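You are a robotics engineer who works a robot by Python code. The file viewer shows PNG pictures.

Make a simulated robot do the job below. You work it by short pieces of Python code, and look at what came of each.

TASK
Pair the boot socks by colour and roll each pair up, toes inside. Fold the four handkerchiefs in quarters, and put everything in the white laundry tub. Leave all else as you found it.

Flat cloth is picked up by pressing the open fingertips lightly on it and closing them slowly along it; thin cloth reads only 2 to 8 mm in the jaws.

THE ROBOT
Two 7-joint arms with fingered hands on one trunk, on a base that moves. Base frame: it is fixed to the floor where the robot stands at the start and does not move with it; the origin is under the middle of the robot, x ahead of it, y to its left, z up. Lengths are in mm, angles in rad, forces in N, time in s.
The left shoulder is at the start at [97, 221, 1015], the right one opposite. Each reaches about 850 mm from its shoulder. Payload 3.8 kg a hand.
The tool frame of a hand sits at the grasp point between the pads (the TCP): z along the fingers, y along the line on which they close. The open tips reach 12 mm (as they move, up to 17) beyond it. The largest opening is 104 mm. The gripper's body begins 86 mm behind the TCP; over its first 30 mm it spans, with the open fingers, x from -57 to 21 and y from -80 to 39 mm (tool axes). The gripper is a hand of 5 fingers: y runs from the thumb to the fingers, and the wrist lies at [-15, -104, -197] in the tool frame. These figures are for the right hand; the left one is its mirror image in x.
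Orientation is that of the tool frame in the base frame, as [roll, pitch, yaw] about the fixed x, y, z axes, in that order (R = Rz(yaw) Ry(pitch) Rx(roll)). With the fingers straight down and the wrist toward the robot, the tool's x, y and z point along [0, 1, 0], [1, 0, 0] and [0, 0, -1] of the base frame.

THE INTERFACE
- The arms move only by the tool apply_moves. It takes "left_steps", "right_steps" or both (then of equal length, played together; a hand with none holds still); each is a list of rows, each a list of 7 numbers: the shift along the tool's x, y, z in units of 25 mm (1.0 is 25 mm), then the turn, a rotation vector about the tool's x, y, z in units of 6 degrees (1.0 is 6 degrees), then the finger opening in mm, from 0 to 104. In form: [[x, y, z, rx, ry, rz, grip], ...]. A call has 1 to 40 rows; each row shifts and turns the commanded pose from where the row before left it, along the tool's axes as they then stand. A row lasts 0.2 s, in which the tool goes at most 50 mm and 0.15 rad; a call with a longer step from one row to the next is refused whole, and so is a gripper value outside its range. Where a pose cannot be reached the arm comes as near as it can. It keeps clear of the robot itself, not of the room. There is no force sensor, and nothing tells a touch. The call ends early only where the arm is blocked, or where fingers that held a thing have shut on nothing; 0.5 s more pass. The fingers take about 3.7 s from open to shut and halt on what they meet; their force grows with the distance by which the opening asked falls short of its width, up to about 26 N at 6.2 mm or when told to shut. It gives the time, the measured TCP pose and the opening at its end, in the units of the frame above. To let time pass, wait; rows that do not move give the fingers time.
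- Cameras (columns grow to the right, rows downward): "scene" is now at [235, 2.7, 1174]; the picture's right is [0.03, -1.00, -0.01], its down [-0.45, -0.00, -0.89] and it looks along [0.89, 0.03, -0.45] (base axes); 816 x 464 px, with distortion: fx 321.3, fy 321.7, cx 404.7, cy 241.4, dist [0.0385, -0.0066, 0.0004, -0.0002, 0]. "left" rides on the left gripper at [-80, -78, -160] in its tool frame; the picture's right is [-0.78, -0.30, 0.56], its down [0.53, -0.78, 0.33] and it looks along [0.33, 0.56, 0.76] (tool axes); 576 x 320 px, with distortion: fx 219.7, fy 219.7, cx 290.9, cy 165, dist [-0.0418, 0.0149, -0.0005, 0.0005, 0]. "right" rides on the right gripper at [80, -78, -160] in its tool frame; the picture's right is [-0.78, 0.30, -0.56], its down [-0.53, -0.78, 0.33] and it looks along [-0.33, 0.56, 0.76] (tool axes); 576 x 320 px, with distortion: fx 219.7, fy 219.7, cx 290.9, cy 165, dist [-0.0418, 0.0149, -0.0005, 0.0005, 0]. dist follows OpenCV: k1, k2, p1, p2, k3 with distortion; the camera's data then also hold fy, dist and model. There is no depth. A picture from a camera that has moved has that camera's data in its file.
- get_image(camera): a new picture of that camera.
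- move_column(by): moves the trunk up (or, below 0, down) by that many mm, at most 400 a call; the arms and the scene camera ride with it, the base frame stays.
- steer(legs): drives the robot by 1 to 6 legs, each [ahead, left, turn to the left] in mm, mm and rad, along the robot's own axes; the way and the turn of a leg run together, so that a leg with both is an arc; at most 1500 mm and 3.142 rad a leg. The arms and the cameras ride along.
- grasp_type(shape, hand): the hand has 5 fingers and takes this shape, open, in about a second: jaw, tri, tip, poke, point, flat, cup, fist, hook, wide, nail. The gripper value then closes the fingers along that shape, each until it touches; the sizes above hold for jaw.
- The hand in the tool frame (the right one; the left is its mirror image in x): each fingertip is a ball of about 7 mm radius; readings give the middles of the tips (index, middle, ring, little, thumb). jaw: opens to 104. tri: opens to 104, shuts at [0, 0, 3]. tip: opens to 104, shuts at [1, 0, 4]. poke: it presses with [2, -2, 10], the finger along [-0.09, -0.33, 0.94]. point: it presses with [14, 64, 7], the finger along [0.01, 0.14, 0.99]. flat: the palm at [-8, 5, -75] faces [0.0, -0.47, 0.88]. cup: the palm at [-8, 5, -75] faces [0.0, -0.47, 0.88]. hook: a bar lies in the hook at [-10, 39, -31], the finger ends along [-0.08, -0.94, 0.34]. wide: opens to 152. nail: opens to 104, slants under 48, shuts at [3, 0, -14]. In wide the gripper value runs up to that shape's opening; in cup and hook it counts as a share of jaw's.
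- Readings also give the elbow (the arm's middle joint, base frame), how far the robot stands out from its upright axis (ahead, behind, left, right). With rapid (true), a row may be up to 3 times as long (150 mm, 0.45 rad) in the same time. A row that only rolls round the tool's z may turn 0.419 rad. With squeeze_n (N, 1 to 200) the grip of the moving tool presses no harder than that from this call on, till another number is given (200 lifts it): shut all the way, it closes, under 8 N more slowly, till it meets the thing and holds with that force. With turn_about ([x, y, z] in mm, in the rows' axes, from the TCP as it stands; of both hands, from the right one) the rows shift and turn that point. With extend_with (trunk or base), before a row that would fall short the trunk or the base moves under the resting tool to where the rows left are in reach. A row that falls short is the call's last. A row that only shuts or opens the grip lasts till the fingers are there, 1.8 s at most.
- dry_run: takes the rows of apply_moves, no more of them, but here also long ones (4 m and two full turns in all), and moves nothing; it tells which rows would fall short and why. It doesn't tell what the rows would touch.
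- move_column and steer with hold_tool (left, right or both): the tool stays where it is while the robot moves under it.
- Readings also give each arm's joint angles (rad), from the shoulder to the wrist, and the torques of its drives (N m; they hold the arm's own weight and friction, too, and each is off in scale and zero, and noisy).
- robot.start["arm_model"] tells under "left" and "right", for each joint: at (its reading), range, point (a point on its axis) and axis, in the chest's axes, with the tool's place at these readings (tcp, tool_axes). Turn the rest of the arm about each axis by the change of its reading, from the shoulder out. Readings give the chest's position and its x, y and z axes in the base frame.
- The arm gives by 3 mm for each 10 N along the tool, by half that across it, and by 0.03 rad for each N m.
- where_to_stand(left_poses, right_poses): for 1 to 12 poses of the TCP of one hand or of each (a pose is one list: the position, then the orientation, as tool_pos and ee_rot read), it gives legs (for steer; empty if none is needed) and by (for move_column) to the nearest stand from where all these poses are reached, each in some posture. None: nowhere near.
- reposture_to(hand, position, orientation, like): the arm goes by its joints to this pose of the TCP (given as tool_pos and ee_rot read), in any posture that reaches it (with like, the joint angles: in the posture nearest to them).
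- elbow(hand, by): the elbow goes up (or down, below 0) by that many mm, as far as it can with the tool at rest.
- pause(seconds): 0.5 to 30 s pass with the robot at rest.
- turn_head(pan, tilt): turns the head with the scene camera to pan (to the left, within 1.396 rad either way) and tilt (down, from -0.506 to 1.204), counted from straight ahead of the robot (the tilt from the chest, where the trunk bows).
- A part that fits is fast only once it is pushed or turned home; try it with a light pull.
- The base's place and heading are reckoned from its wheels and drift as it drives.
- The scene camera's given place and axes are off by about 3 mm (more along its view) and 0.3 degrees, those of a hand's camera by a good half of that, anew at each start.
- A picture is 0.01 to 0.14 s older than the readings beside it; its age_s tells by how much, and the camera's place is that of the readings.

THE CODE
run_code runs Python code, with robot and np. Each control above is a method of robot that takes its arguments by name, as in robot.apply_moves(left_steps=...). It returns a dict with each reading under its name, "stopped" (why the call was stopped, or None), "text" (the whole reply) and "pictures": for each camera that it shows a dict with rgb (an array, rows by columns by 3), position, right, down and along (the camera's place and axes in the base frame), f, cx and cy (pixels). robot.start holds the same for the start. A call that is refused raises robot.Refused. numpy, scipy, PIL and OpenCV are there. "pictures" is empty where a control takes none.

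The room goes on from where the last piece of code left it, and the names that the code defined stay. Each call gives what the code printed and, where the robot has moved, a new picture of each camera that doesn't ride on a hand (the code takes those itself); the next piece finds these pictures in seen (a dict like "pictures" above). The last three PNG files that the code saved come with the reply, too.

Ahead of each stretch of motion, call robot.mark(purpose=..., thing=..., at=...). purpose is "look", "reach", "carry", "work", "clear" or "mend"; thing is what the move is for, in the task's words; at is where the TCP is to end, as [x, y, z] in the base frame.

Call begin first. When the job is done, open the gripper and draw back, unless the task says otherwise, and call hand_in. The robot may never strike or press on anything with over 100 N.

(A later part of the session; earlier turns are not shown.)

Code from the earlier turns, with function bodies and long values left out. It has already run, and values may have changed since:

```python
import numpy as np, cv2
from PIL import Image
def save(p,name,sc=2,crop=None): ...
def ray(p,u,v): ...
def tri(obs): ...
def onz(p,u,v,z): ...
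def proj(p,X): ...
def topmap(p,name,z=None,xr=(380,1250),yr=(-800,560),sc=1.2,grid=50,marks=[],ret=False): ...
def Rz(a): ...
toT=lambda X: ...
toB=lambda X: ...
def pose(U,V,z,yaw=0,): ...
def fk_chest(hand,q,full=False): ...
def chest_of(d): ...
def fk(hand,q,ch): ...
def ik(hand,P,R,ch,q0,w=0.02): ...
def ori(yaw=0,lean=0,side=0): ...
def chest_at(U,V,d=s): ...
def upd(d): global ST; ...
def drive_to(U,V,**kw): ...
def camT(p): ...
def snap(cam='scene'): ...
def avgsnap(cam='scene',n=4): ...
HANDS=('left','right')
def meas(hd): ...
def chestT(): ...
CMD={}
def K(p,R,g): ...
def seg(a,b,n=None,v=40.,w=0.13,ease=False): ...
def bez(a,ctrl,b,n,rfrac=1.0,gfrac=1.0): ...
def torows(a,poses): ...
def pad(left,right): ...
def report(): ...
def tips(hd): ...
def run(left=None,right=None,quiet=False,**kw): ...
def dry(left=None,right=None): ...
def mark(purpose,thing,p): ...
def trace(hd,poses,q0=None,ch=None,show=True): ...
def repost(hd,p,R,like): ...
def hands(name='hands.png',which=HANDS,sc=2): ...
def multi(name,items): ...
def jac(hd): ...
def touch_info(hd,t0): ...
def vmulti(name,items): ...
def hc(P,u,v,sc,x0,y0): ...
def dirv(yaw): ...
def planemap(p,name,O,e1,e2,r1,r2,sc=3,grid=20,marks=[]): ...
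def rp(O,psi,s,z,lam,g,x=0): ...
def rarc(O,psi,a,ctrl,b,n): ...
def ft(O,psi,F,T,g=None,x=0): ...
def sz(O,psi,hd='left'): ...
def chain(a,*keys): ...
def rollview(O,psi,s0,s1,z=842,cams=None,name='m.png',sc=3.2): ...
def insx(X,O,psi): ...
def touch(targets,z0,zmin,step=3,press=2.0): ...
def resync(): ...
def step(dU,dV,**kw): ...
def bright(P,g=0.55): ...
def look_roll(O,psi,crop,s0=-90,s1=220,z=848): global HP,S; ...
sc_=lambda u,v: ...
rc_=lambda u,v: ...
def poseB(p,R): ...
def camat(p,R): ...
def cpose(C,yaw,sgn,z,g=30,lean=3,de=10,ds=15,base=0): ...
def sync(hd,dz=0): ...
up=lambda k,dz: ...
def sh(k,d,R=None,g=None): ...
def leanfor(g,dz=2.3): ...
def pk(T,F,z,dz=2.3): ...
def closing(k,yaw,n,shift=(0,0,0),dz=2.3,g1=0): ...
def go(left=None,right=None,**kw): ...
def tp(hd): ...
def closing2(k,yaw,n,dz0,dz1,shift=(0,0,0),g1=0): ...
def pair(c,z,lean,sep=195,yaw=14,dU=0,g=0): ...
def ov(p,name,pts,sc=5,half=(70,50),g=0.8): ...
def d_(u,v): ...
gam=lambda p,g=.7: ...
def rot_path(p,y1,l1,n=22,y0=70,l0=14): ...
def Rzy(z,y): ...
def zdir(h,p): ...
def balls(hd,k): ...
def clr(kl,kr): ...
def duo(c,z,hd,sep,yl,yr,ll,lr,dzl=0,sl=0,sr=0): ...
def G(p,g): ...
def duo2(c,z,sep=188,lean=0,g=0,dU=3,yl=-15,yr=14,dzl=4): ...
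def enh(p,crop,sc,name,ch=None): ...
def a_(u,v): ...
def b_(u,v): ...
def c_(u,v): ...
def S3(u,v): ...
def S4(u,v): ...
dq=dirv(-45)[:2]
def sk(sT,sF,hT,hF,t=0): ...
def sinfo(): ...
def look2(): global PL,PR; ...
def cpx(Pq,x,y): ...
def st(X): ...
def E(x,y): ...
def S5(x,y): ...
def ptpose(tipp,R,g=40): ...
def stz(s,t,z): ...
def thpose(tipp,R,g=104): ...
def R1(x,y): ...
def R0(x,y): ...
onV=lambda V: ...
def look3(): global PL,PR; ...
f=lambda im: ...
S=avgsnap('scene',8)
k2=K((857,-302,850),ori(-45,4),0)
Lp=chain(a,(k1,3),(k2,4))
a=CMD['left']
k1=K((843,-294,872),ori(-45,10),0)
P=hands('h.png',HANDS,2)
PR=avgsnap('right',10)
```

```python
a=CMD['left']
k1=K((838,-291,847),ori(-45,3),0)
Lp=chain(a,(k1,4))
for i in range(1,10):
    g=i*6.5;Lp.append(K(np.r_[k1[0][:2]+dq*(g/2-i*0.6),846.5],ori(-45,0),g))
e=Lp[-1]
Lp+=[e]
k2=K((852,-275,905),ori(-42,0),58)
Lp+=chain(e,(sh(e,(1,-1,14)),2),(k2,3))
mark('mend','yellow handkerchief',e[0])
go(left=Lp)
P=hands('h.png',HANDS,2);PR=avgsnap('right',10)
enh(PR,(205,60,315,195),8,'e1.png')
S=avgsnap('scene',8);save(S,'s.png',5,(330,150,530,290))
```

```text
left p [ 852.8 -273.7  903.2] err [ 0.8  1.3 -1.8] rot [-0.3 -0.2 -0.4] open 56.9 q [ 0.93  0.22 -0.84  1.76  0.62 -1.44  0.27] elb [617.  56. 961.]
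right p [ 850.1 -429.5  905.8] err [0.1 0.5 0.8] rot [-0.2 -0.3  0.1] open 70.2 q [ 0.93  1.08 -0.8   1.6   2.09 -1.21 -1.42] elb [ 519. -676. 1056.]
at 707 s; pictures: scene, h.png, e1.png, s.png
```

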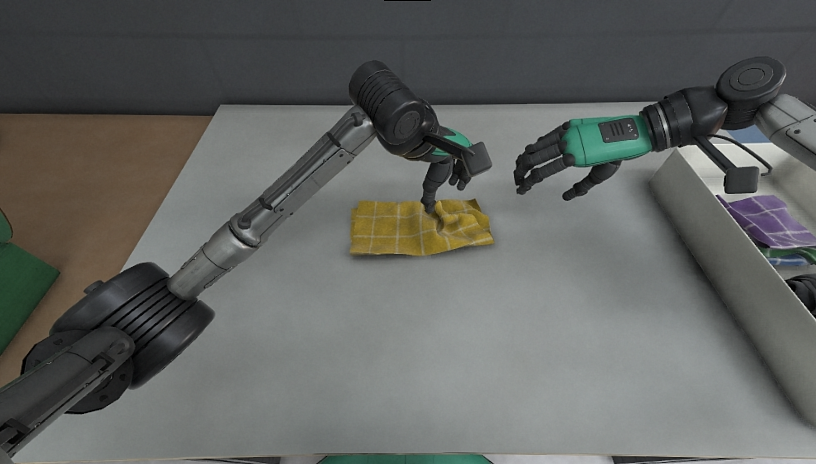

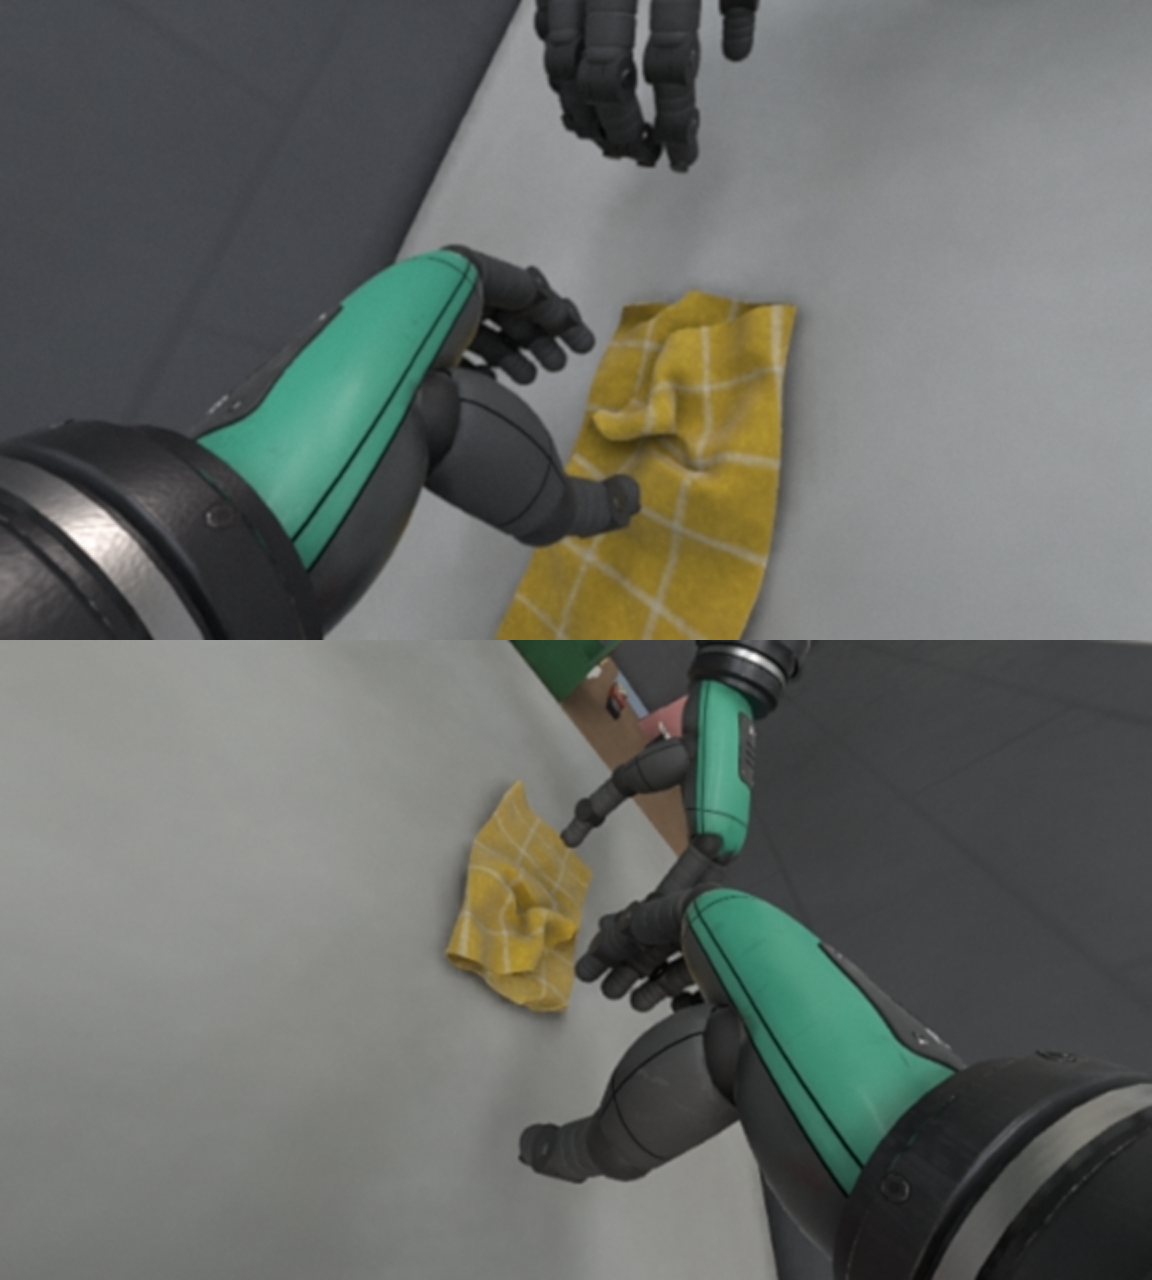

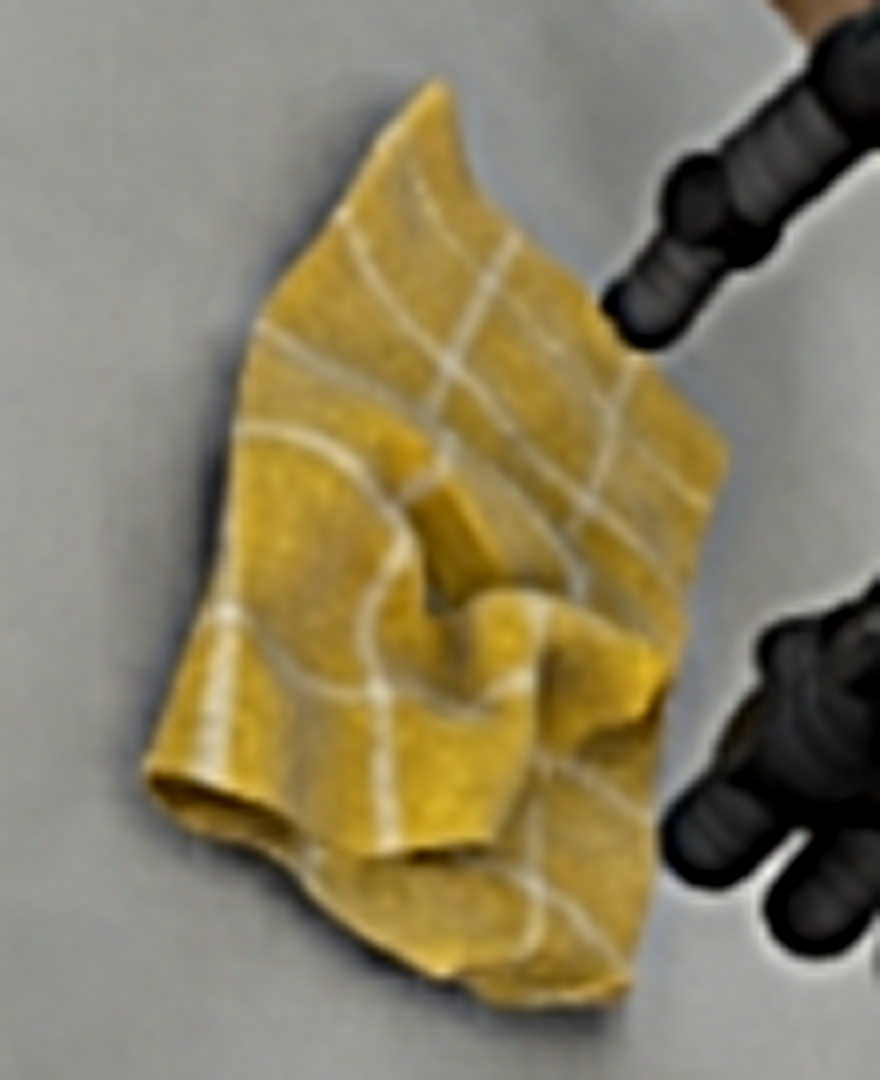

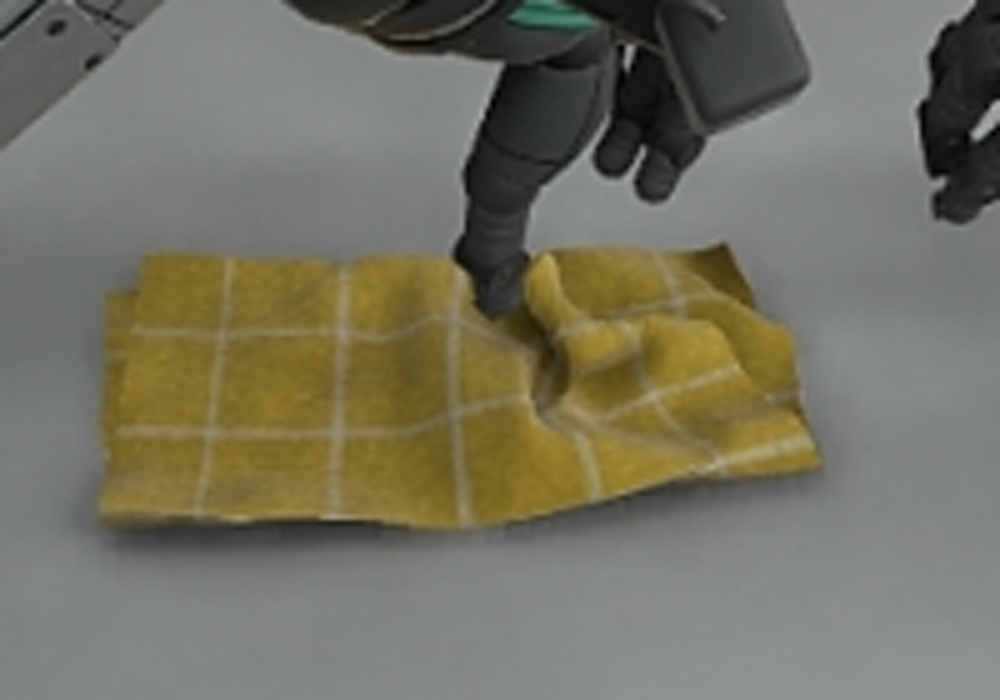

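```python
PL=avgsnap('left',12);PR=avgsnap('right',14)
enh(PL,(280,135,410,255),9,'e2.png')
enh(PR,(215,110,305,195),13,'e1.png')
enh(S,(415,190,505,260),13,'e3.png')
```

```text
at 707 s; pictures: e2.png, e1.png, e3.png
```

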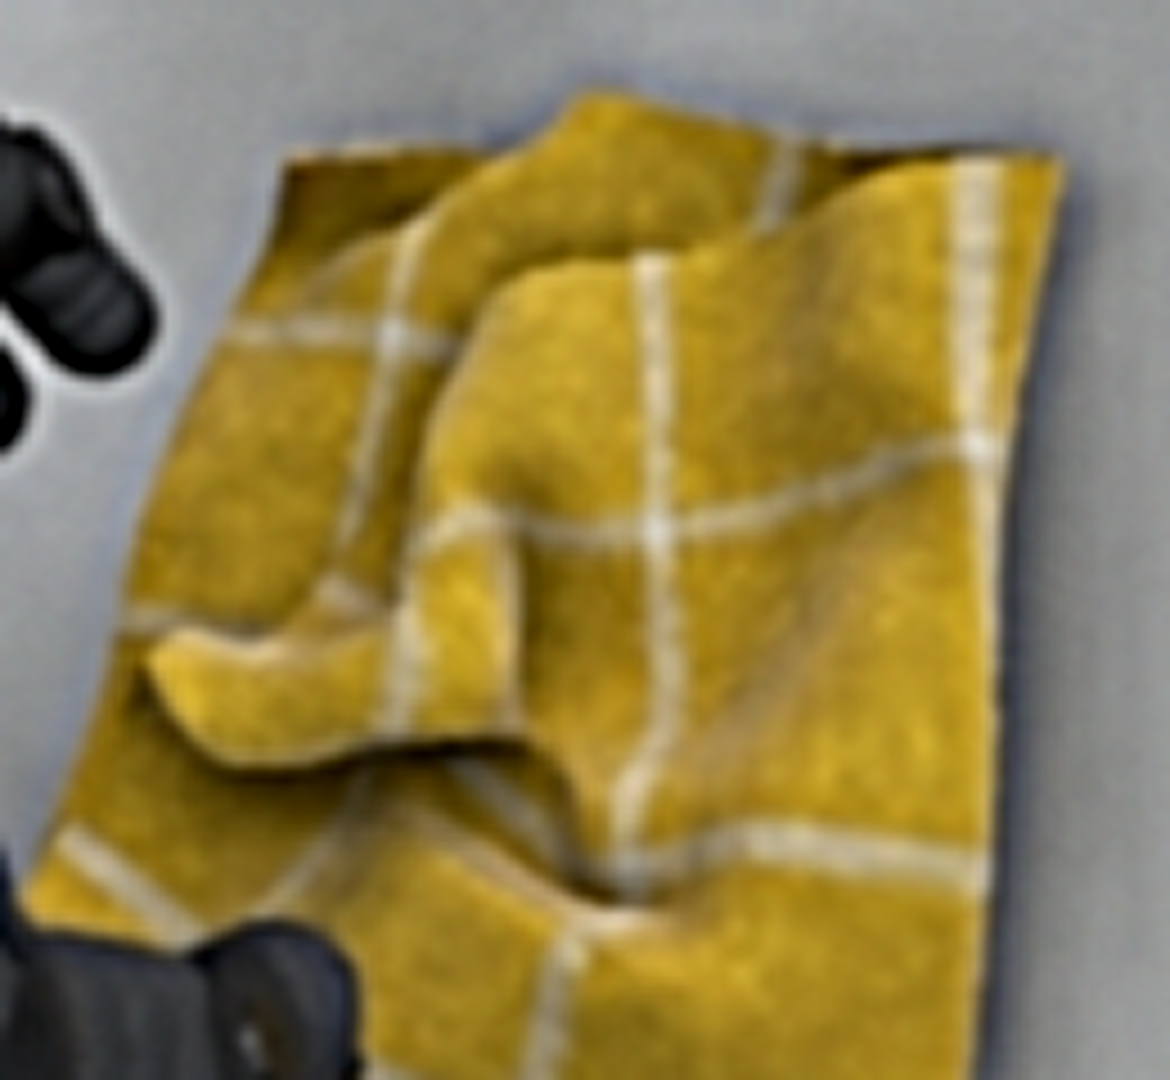

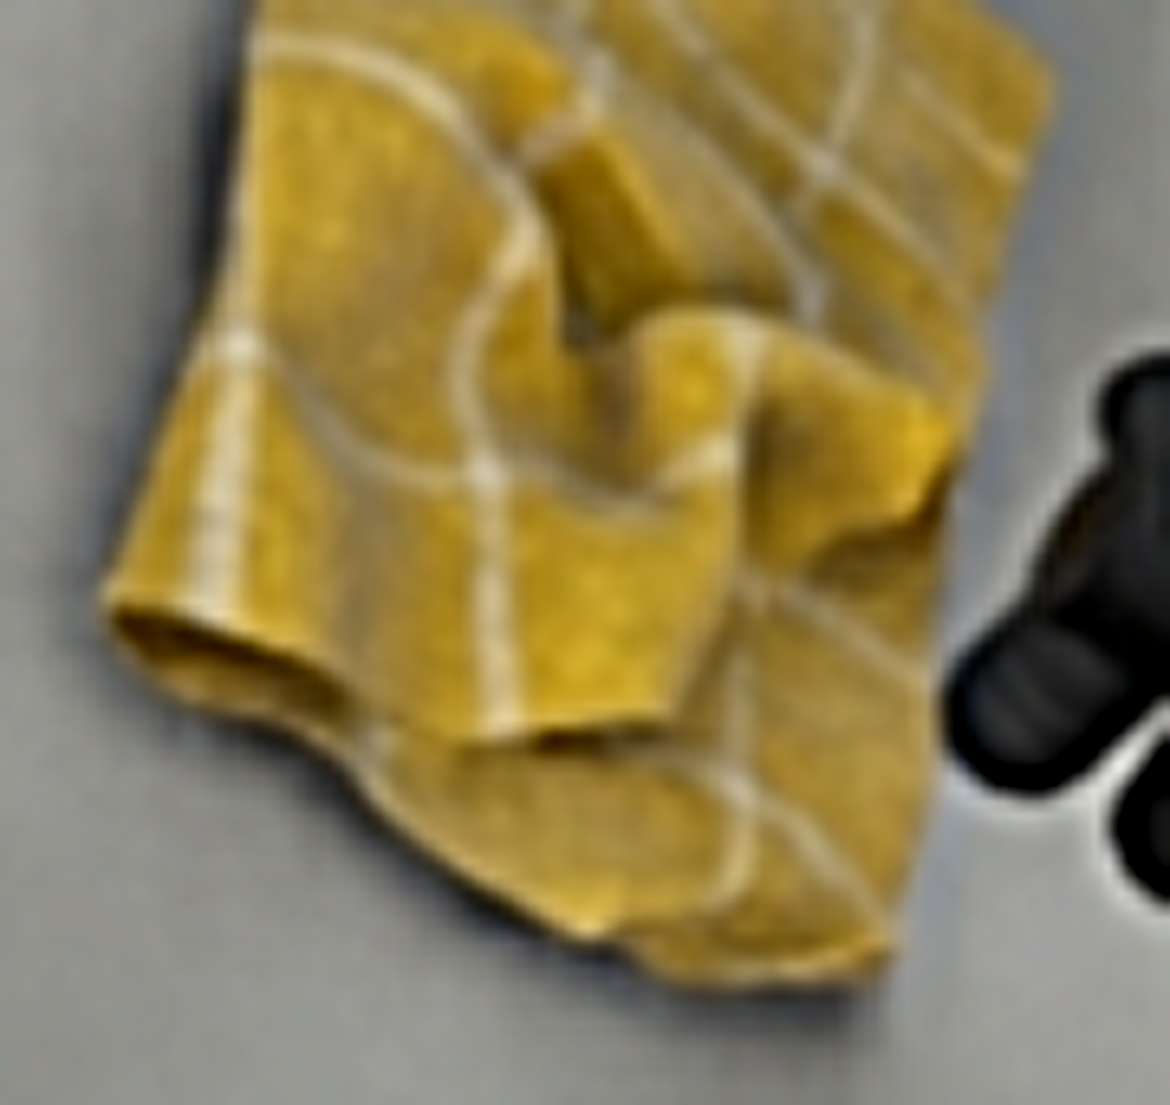

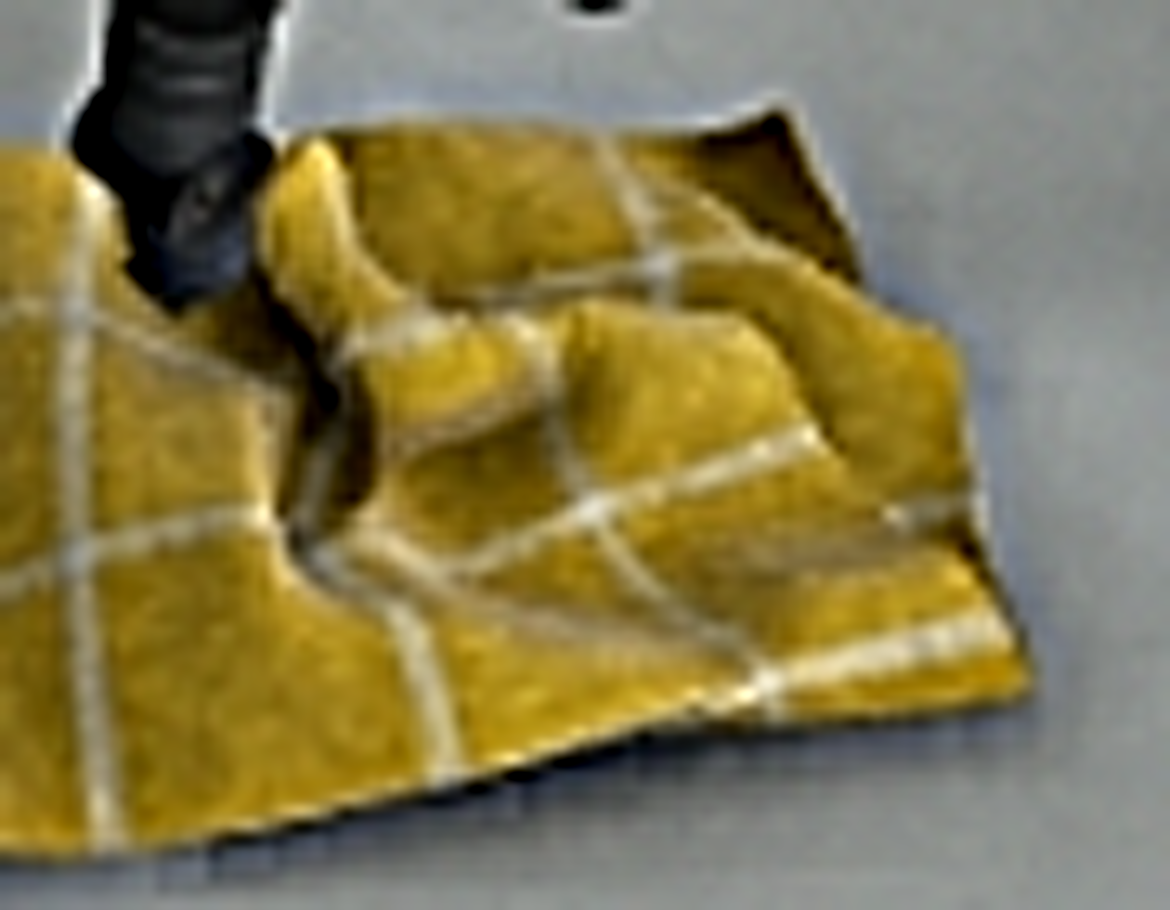

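```python
L_=lambda x,y:(PL,280+(x+.5)/9-.5,135+(y+.5)/9-.5)
R_=lambda x,y:(PR,215+(x+.5)/13-.5,110+(y+.5)/13-.5)
S_=lambda x,y:(S,415+(x+.5)/13-.5,190+(y+.5)/13-.5)
for nm,l,r,s in [('ridgeFar',(152,652),(950,425),(320,142)),('ridgeL2',(395,730),(745,322),(345,352)),('ridgeNear',(515,720),(632,345),(385,450)),('x52',(415,555),(735,455),(520,322)),('x51',(655,532),(485,470),(595,510)),('side1',(650,256),(505,735),(815,432)),('sidecrest',(510,285),(665,715),(750,322)),
   ('x41',(632,872),(520,205),(310,555)),('c5',(980,447),(235,345),(765,688)),('foldend',(1062,157),(108,600),(1030,688)),('btip',(287,160),(895,945),(780,108)),('bx52',(395,332),(745,790),(657,268)),('bside',(595,92),(590,938),(955,340)),('bfar4',(125,622),(925,690),None)]:
    X,e=tri([L_(*l),R_(*r)]+([S_(*s)] if s else []));print(nm,X.round(1),e)
```

```text
ridgeFar [ 876.9 -271.   861.4] [2.7, 4.7, 2.3]
ridgeL2 [ 848.9 -273.4  851.9] [1.9, 2.9, 1.5]
ridgeNear [ 840.4 -279.3  842.1] [1.8, 2.2, 1.5]
x52 [ 853.5 -295.2  852.5] [2.6, 3.5, 1.5]
x51 [ 833.7 -307.   836.3] [2.2, 3.7, 1.7]
side1 [ 846.6 -338.9  837.1] [2.3, 3.4, 2.0]
sidecrest [ 859.  -329.7  845.4] [1.9, 3.4, 1.7]
x41 [ 822.8 -268.6  839.3] [1.4, 3.2, 2.9]
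c5 [ 801.  -325.4  841.1] [2.0, 2.8, 1.8]
foldend [ 803.3 -360.7  837.8] [2.2, 2.9, 1.8]
btip [ 894.2 -337.7  849.6] [2.7, 4.7, 2.2]
bx52 [ 876.7 -320.8  837.4] [2.5, 3.3, 1.7]
bside [ 860.4 -358.5  840.6] [1.6, 2.5, 1.2]
bfar4 [ 904.3 -272.6  830. ] [3.0, 3.0]
at 707 s; pictures: none, as the robot has not moved
```

```python
a=CMD['left']
yq=-82
k1=K((868,-277,848),ori(yq,.5),50)
Lp=chain(a,(up(k1,42),5),(up(k1,8),3),(k1,2))
Lp+=closing2(k1,yq,10,.5,.8,shift=(0,3,0),g1=0)
Lp+=[Lp[-1]]*3
k2=K((856,-276,893),ori(yq,2),0)
Lp+=chain(Lp[-1],(up(Lp[-1],10),2),(k2,4))
print([round(clr(x,CMD['right'])[0]) for x in Lp])
mark('mend','yellow handkerchief',k2[0])
go(left=Lp)
P=hands('h.png',HANDS,2);PR=avgsnap('right',10)
enh(PR,(205,80,325,200),9,'e1.png')
```

```text
[75, 72, 69, 66, 64, 66, 69, 73, 75, 76, 77, 77, 77, 78, 78, 78, 79, 79, 80, 80, 80, 80, 80, 78, 76, 72, 69, 66, 63]
left p [ 856.4 -275.1  890.9] err [ 0.4  0.9 -2.1] rot [-0.1 -0.  -0.2] open 0.4 q [ 1.    0.21 -0.8   1.49  1.14 -1.38 -0.56] elb [631.  54. 979.]
right p [ 850.2 -429.7  905.8] err [0.2 0.3 0.8] rot [-0.2 -0.3  0.1] open 70.2 q [ 0.93  1.08 -0.8   1.6   2.09 -1.21 -1.42] elb [ 519. -676. 1056.]
at 714 s; pictures: scene, h.png, e1.png
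```

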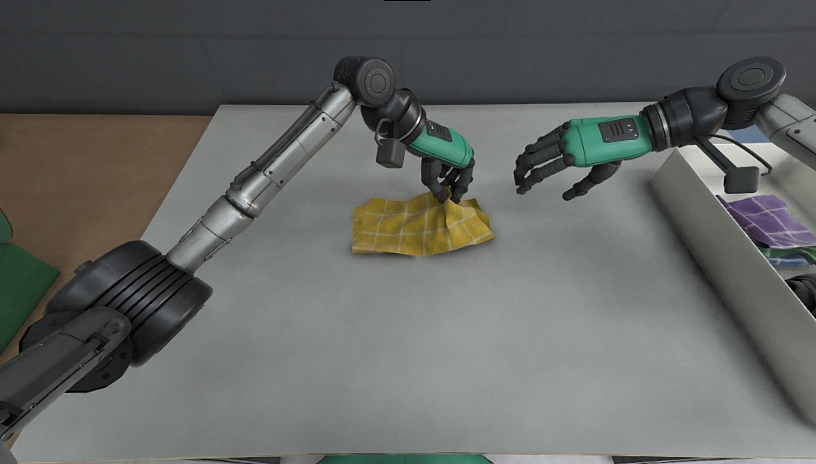

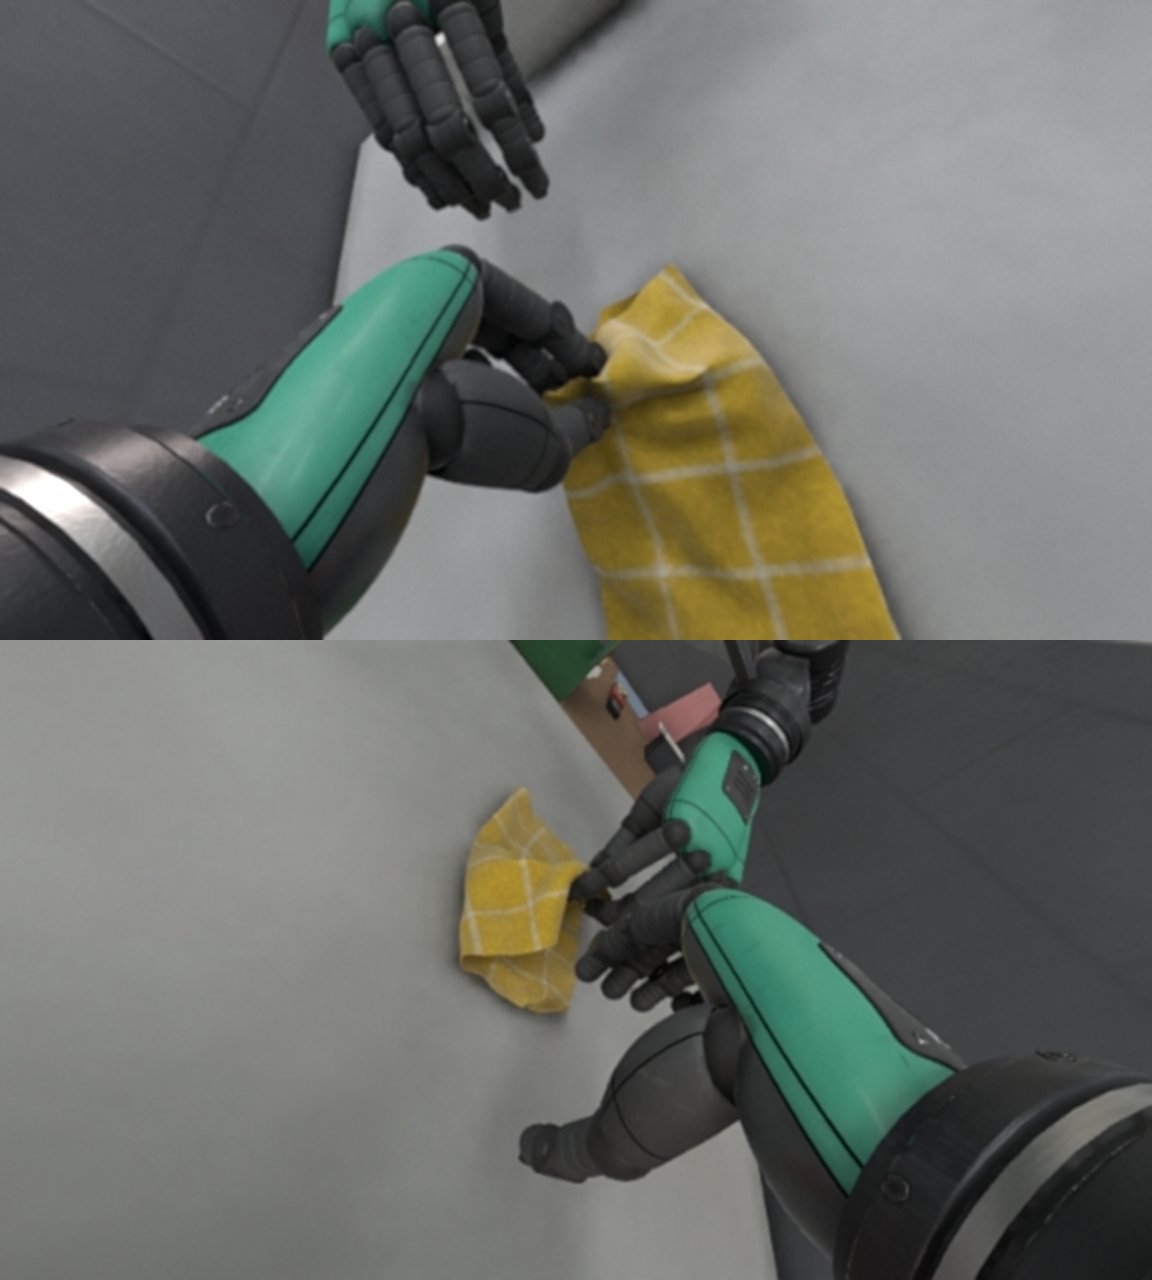

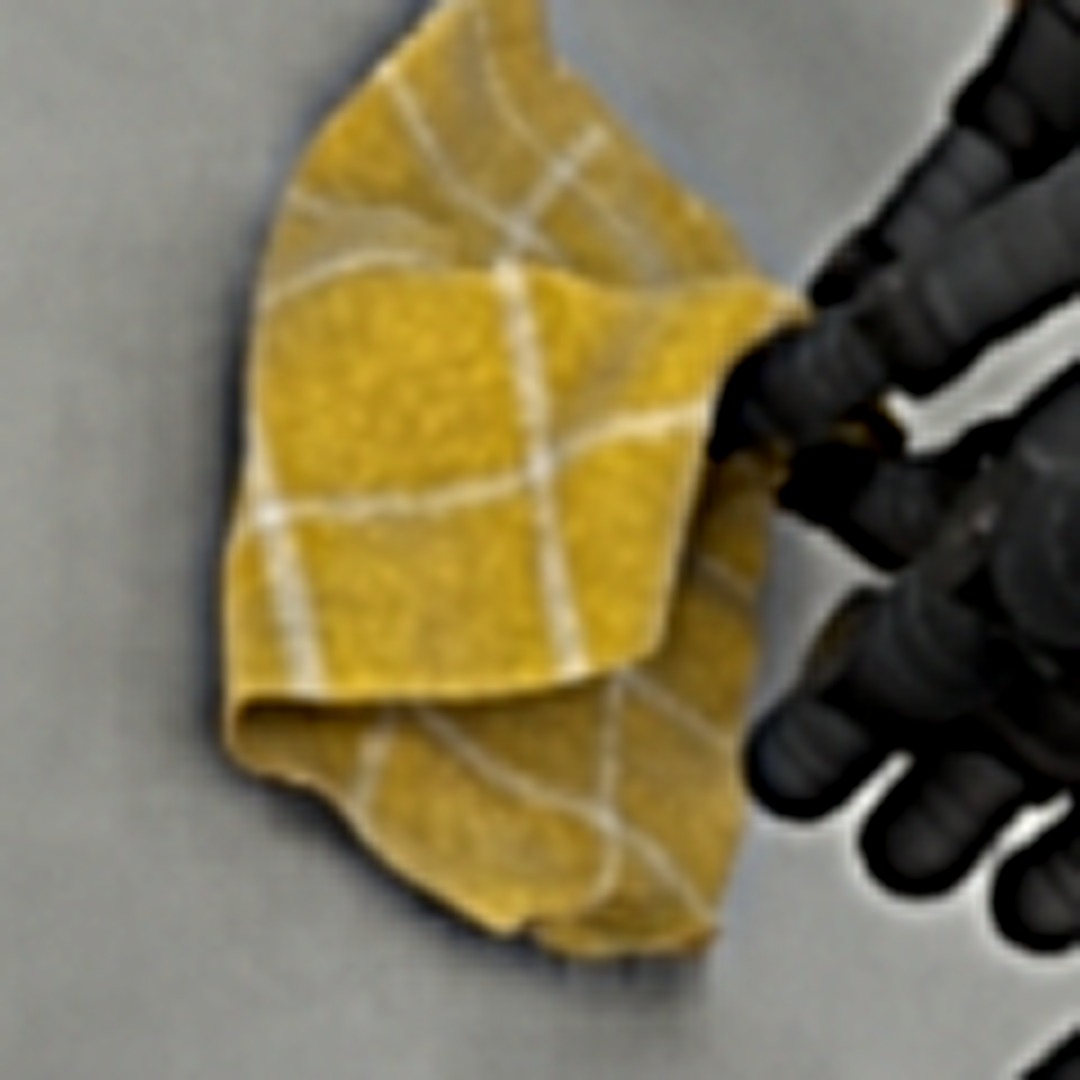

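```python
PR0=PR;PL=P['left']
RTH=ori(138,8,-50)
kh=thpose((832,-400,878),RTH)
Rp=chain(CMD['right'],(kh,7))
print(len(Rp),[round(clr(CMD['left'],y)[0]) for y in Rp])
mark('mend','yellow handkerchief',kh[0])
go(right=Rp)
PR=avgsnap('right',12)
Image.fromarray(cv2.resize(f(np.rot90(PR['rgb'][150:320,170:370])),None,fx=6,fy=6,interpolation=cv2.INTER_CUBIC)).save('e1.png')
```

```text
7 [57, 53, 52, 53, 57, 62, 68]
left p [ 856.5 -275.4  890.7] err [ 0.5  0.6 -2.3] rot [-0.1 -0.  -0.2] open 0.4 q [ 1.    0.21 -0.8   1.49  1.14 -1.38 -0.56] elb [632.  54. 979.]
right p [ 787.2 -361.3  888.5] err [0.3 0.2 0.9] rot [-0.1 -0.4 -0. ] open 102.2 q [ 0.62  1.1  -0.66  1.81  2.25 -1.2  -2.41] elb [ 482. -680. 1031.]
at 716 s; pictures: scene, e1.png
```

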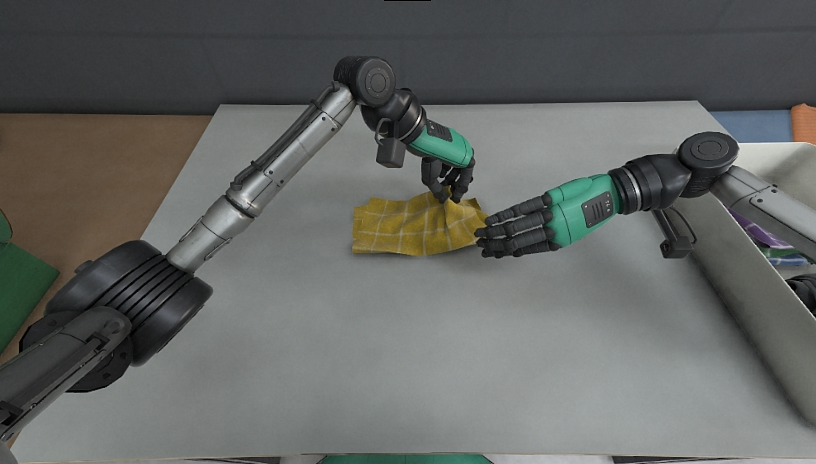

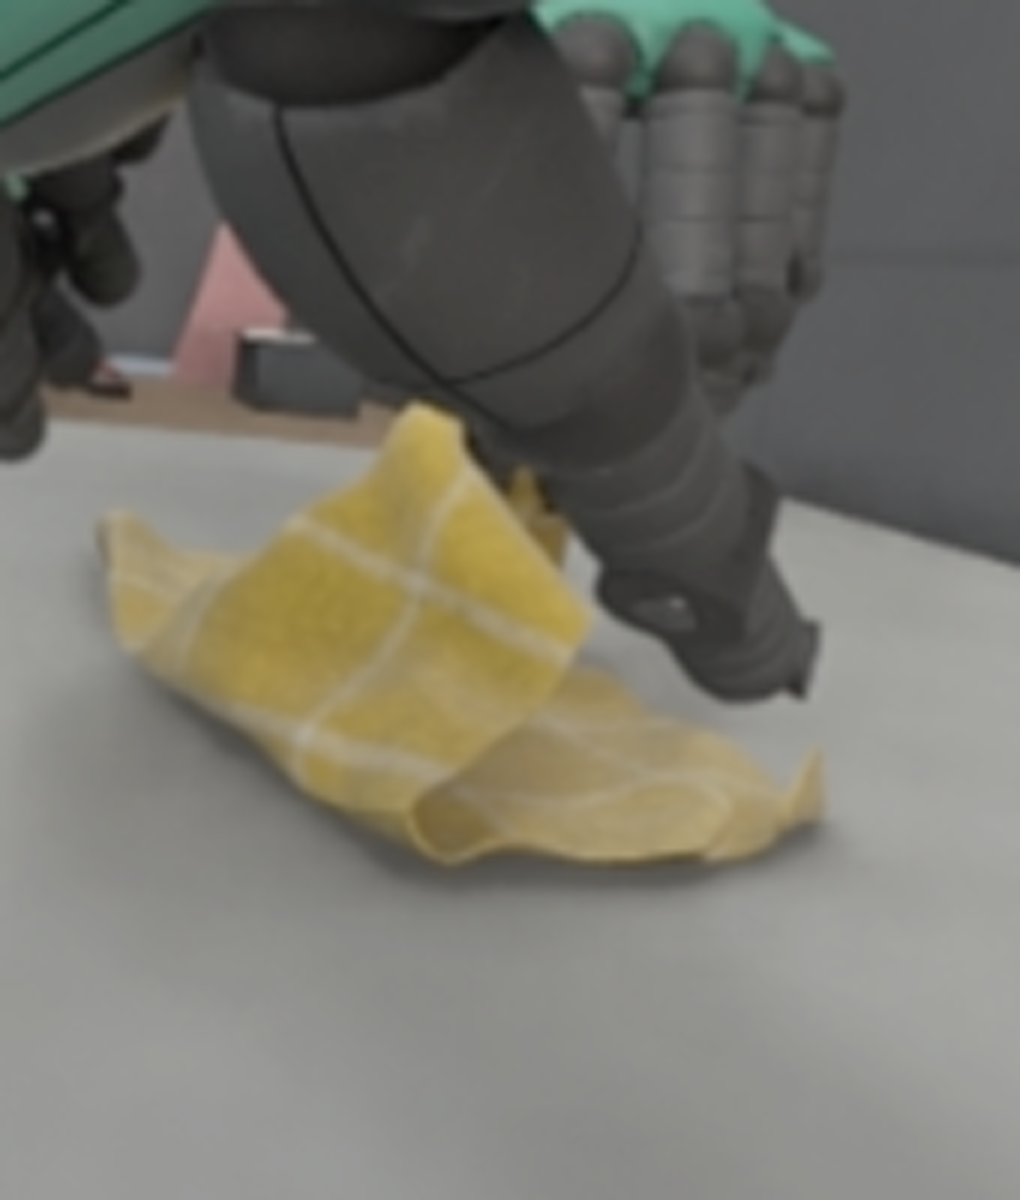

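```python
def RL(x,y):return (PR,170+(1199-y+.5)/6-.5,150+(x+.5)/6-.5)
R0=lambda x,y:(PR0,205+(x+.5)/9-.5,80+(y+.5)/9-.5)
for nm,a,b in [('cend',(445,775),(312,695)),('c5',(303,742),(267,517)),('l1end',(567,662),(572,672)),('crestend',(590,615),(657,645)),('x51',(420,585),(540,468)),('x52',(463,478),(708,408)),('ridge1',(295,523),(507,262)),('foldend',(420,835),(232,725)),('bl1',(530,845),(358,810)),('btip',(820,748),(715,932)),('bside',(708,855),(515,935)),('bx52',(645,778),(608,820))]:
    X,e=tri([RL(*a),R0(*b)]);print(nm,X.round(1),e)
print(tp('left'))
```

```text
cend [ 816.6 -349.7  842. ] [1.2, 1.2]
c5 [ 801.2 -318.6  835.1] [1.2, 1.2]
l1end [ 847.4 -323.6  855. ] [0.8, 0.8]
crestend [ 856.6 -312.2  861.4] [0.9, 0.9]
x51 [ 826.5 -300.   862.3] [1.0, 1.0]
x52 [ 839.3 -284.6  882.2] [1.8, 1.8]
ridge1 [ 806.  -272.9  868.2] [0.2, 0.2]
foldend [ 811.2 -356.   834.2] [1.1, 1.1]
bl1 [ 834.6 -348.3  829.5] [1.9, 1.9]
btip [ 892.6 -335.7  845. ] [1.2, 1.2]
bside [ 867.2 -347.3  828.6] [1.5, 1.5]
bx52 [ 877.8 -309.1  827.1] [3.1, 3.1]
[[847.0, -284.0, 887.3], [867.9, -280.4, 887.8], [856.2, -273.8, 890.6]]
at 716 s; pictures: none, as the robot has not moved
```

```python
W=[((836,-372,850),ori(146,10,-52),3),((836,-342,839),ori(148,10,-53),3),((831,-314,842),ori(150,11,-53),3),((831,-302,849),ori(150,12,-53),2),((848,-302,857),ori(153,13,-53),3),((868,-307,860),ori(157,14,-53),3)]
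Rp=chain(CMD['right'],*[(thpose(p_,R_),n) for p_,R_,n in W])
print([round(clr(CMD['left'],y)[0]) for y in Rp]);print([round((y[0]+y[1]@np.array([80,-78,-160]))[2]) for y in Rp])
for c in [(6,59,3),(-43,57,-19),(-58,40,-70)]:print((Rp[-1][0]+Rp[-1][1]@np.array(c,float)).round(),(Rp[10][0]+Rp[10][1]@np.array(c,float)).round())
print('Lcam',CMD['left'][0]+CMD['left'][1]@np.array([-80,-78,-160]))
mark('mend','yellow handkerchief',Rp[-1][0])
go(right=Rp);print(tp('right'))
def look4():
    global PL,PR
    PR=avgsnap('right',8);PL=avgsnap('left',6)
    a=cv2.resize(f(PL['rgb'][70:270,220:420]),(900,900),interpolation=cv2.INTER_CUBIC)
    b=cv2.resize(f(np.rot90(PR['rgb'][150:320,190:360])),(900,900),interpolation=cv2.INTER_CUBIC)
    Image.fromarray(np.hstack([a,b])).save('c.png')
look4()
```

```text
[66, 64, 63, 61, 59, 58, 54, 50, 45, 42, 38, 32, 27, 22, 17, 13, 10]
[906, 895, 883, 878, 874, 869, 870, 871, 872, 875, 878, 881, 883, 886, 887, 887, 888]
[ 759. -264.  884.] [ 728. -246.  868.]
[ 778. -259.  934.] [ 745. -242.  919.]
[ 790. -298.  971.] [ 751. -282.  957.]
Lcam [ 765.15253412 -204.41041464 1050.18037158]
left p [ 856.7 -275.2  890.5] err [ 0.7  0.8 -2.5] rot [-0.1 -0.  -0.2] open 0.4 q [ 1.    0.21 -0.8   1.49  1.14 -1.38 -0.56] elb [631.  54. 980.]
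right p [ 814.1 -285.4  876.2] err [0.  0.5 0.5] rot [ 0.1 -0.   0.2] open 102.2 q [ 0.88  0.67 -0.81  1.38  2.18 -1.57 -2.5 ] elb [ 572. -594.  988.]
[[760.4, -263.5, 883.8], [766.5, -254.6, 897.1], [867.7, -306.4, 861.2]]
at 720 s; pictures: scene, c.png
```

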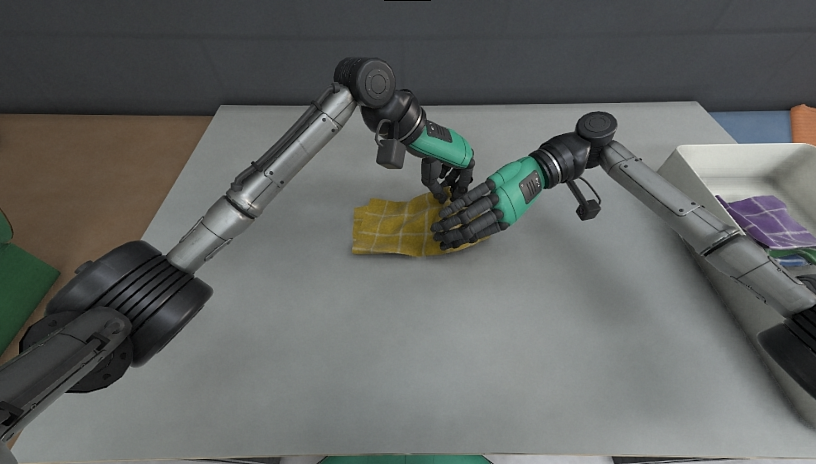

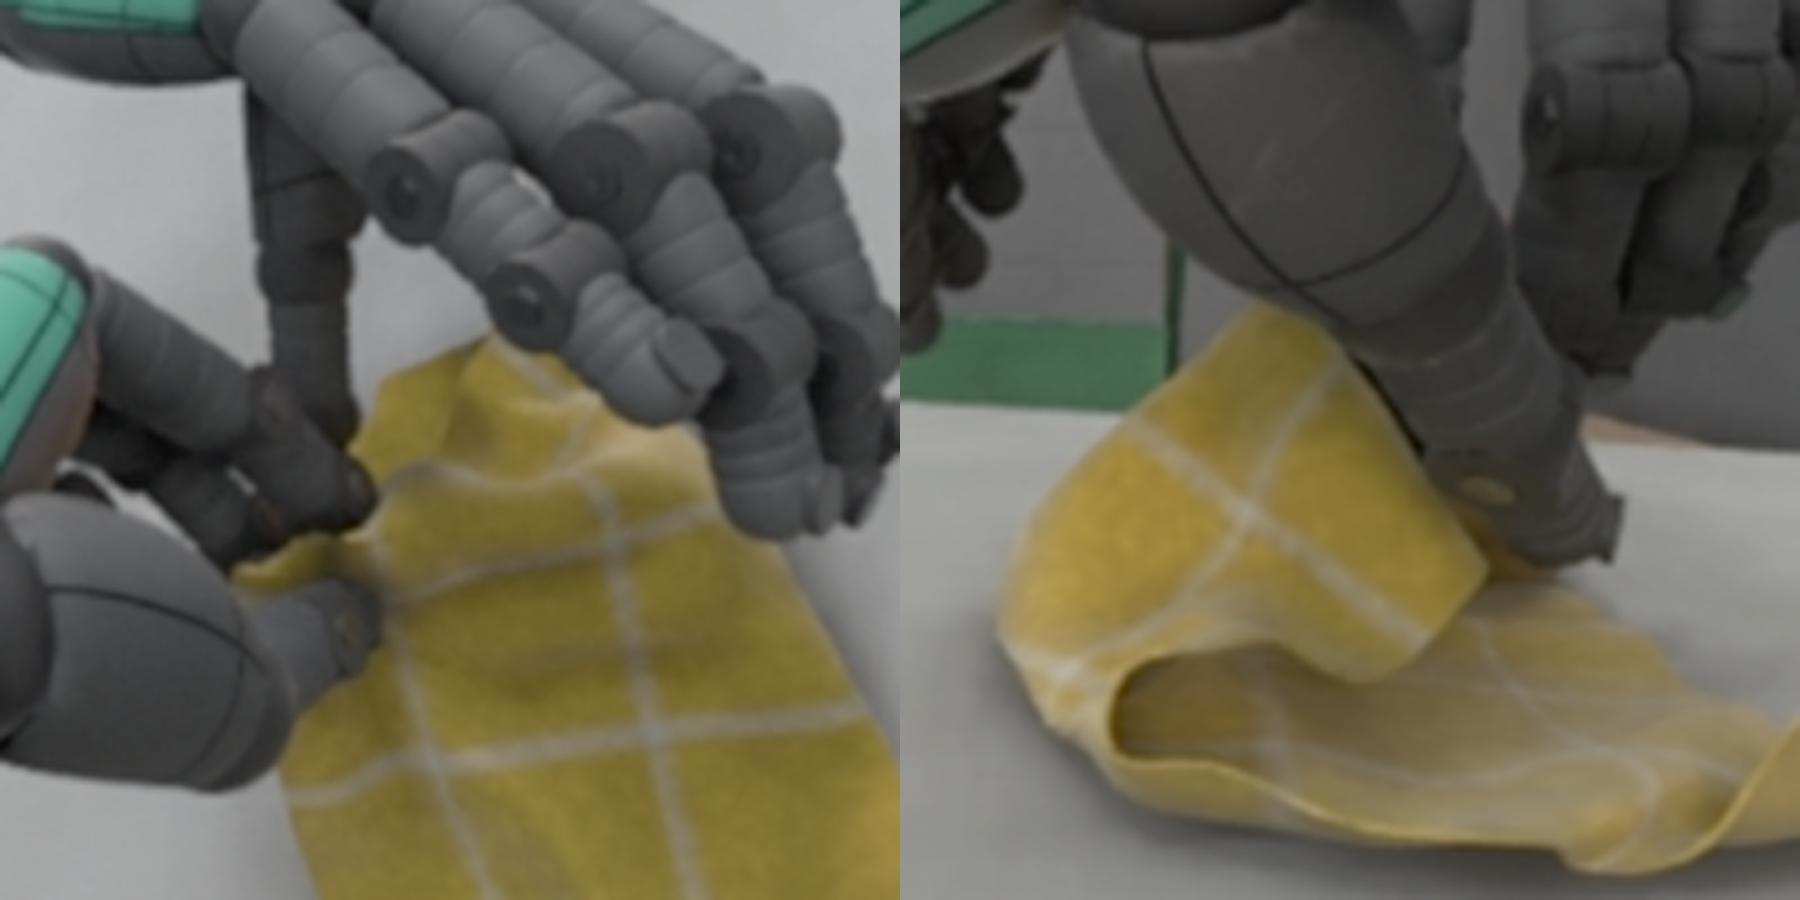

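```python
B=K((950,-455,885),ori(118,14,-25),40)
cam=B[0]+B[1]@np.array([80,-78,-160]);print(cam,B[0]+B[1]@np.array([-15,-104,-197]))
k1=thpose((880,-345,868),ori(152,14,-50))
Rp=chain(CMD['right'],(k1,2),(K((880,-425,890),ori(135,14,-38),75),4),(B,4))
print([round(clr(CMD['left'],y)[0]) for y in Rp]);print([(y[0]+y[1]@np.array([80,-78,-160])).round().tolist() for y in Rp])
mark('mend','yellow handkerchief',B[0])
go(right=Rp)
PR=avgsnap('right',12)
Image.fromarray(cv2.resize(f(PR['rgb']),None,fx=2,fy=2,interpolation=cv2.INTER_CUBIC)).save('h.png')
u,v=proj(PR,np.array([[850,-295,860.]]))[0].astype(int);print(u,v)
enh(PR,(u-50,v-55,u+50,v+55),10,'e1.png')
```

```text
[ 874.43886662 -611.36095949  974.02676828] [ 956.86560421 -616.29443286 1039.23024803]
[10, 10, 16, 29, 47, 68, 73, 81, 90, 102]
[[822.0, -497.0, 897.0], [822.0, -513.0, 905.0], [824.0, -538.0, 915.0], [826.0, -561.0, 925.0], [829.0, -584.0, 935.0], [832.0, -606.0, 946.0], [842.0, -608.0, 953.0], [852.0, -610.0, 960.0], [863.0, -611.0, 967.0], [874.0, -611.0, 974.0]]
left p [ 856.7 -275.1  890.6] err [ 0.7  0.9 -2.4] rot [-0.1 -0.  -0.2] open 0.4 q [ 1.    0.21 -0.8   1.49  1.14 -1.38 -0.56] elb [631.  54. 980.]
right p [ 951.2 -454.5  886. ] err [1.2 0.5 1. ] rot [-0.  -0.2 -0.1] open 44.3 q [ 1.26  0.6  -0.85  0.68  1.97 -1.66 -2.17] elb [ 631. -575. 1061.]
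278 92
at 722 s; pictures: scene, h.png, e1.png
```

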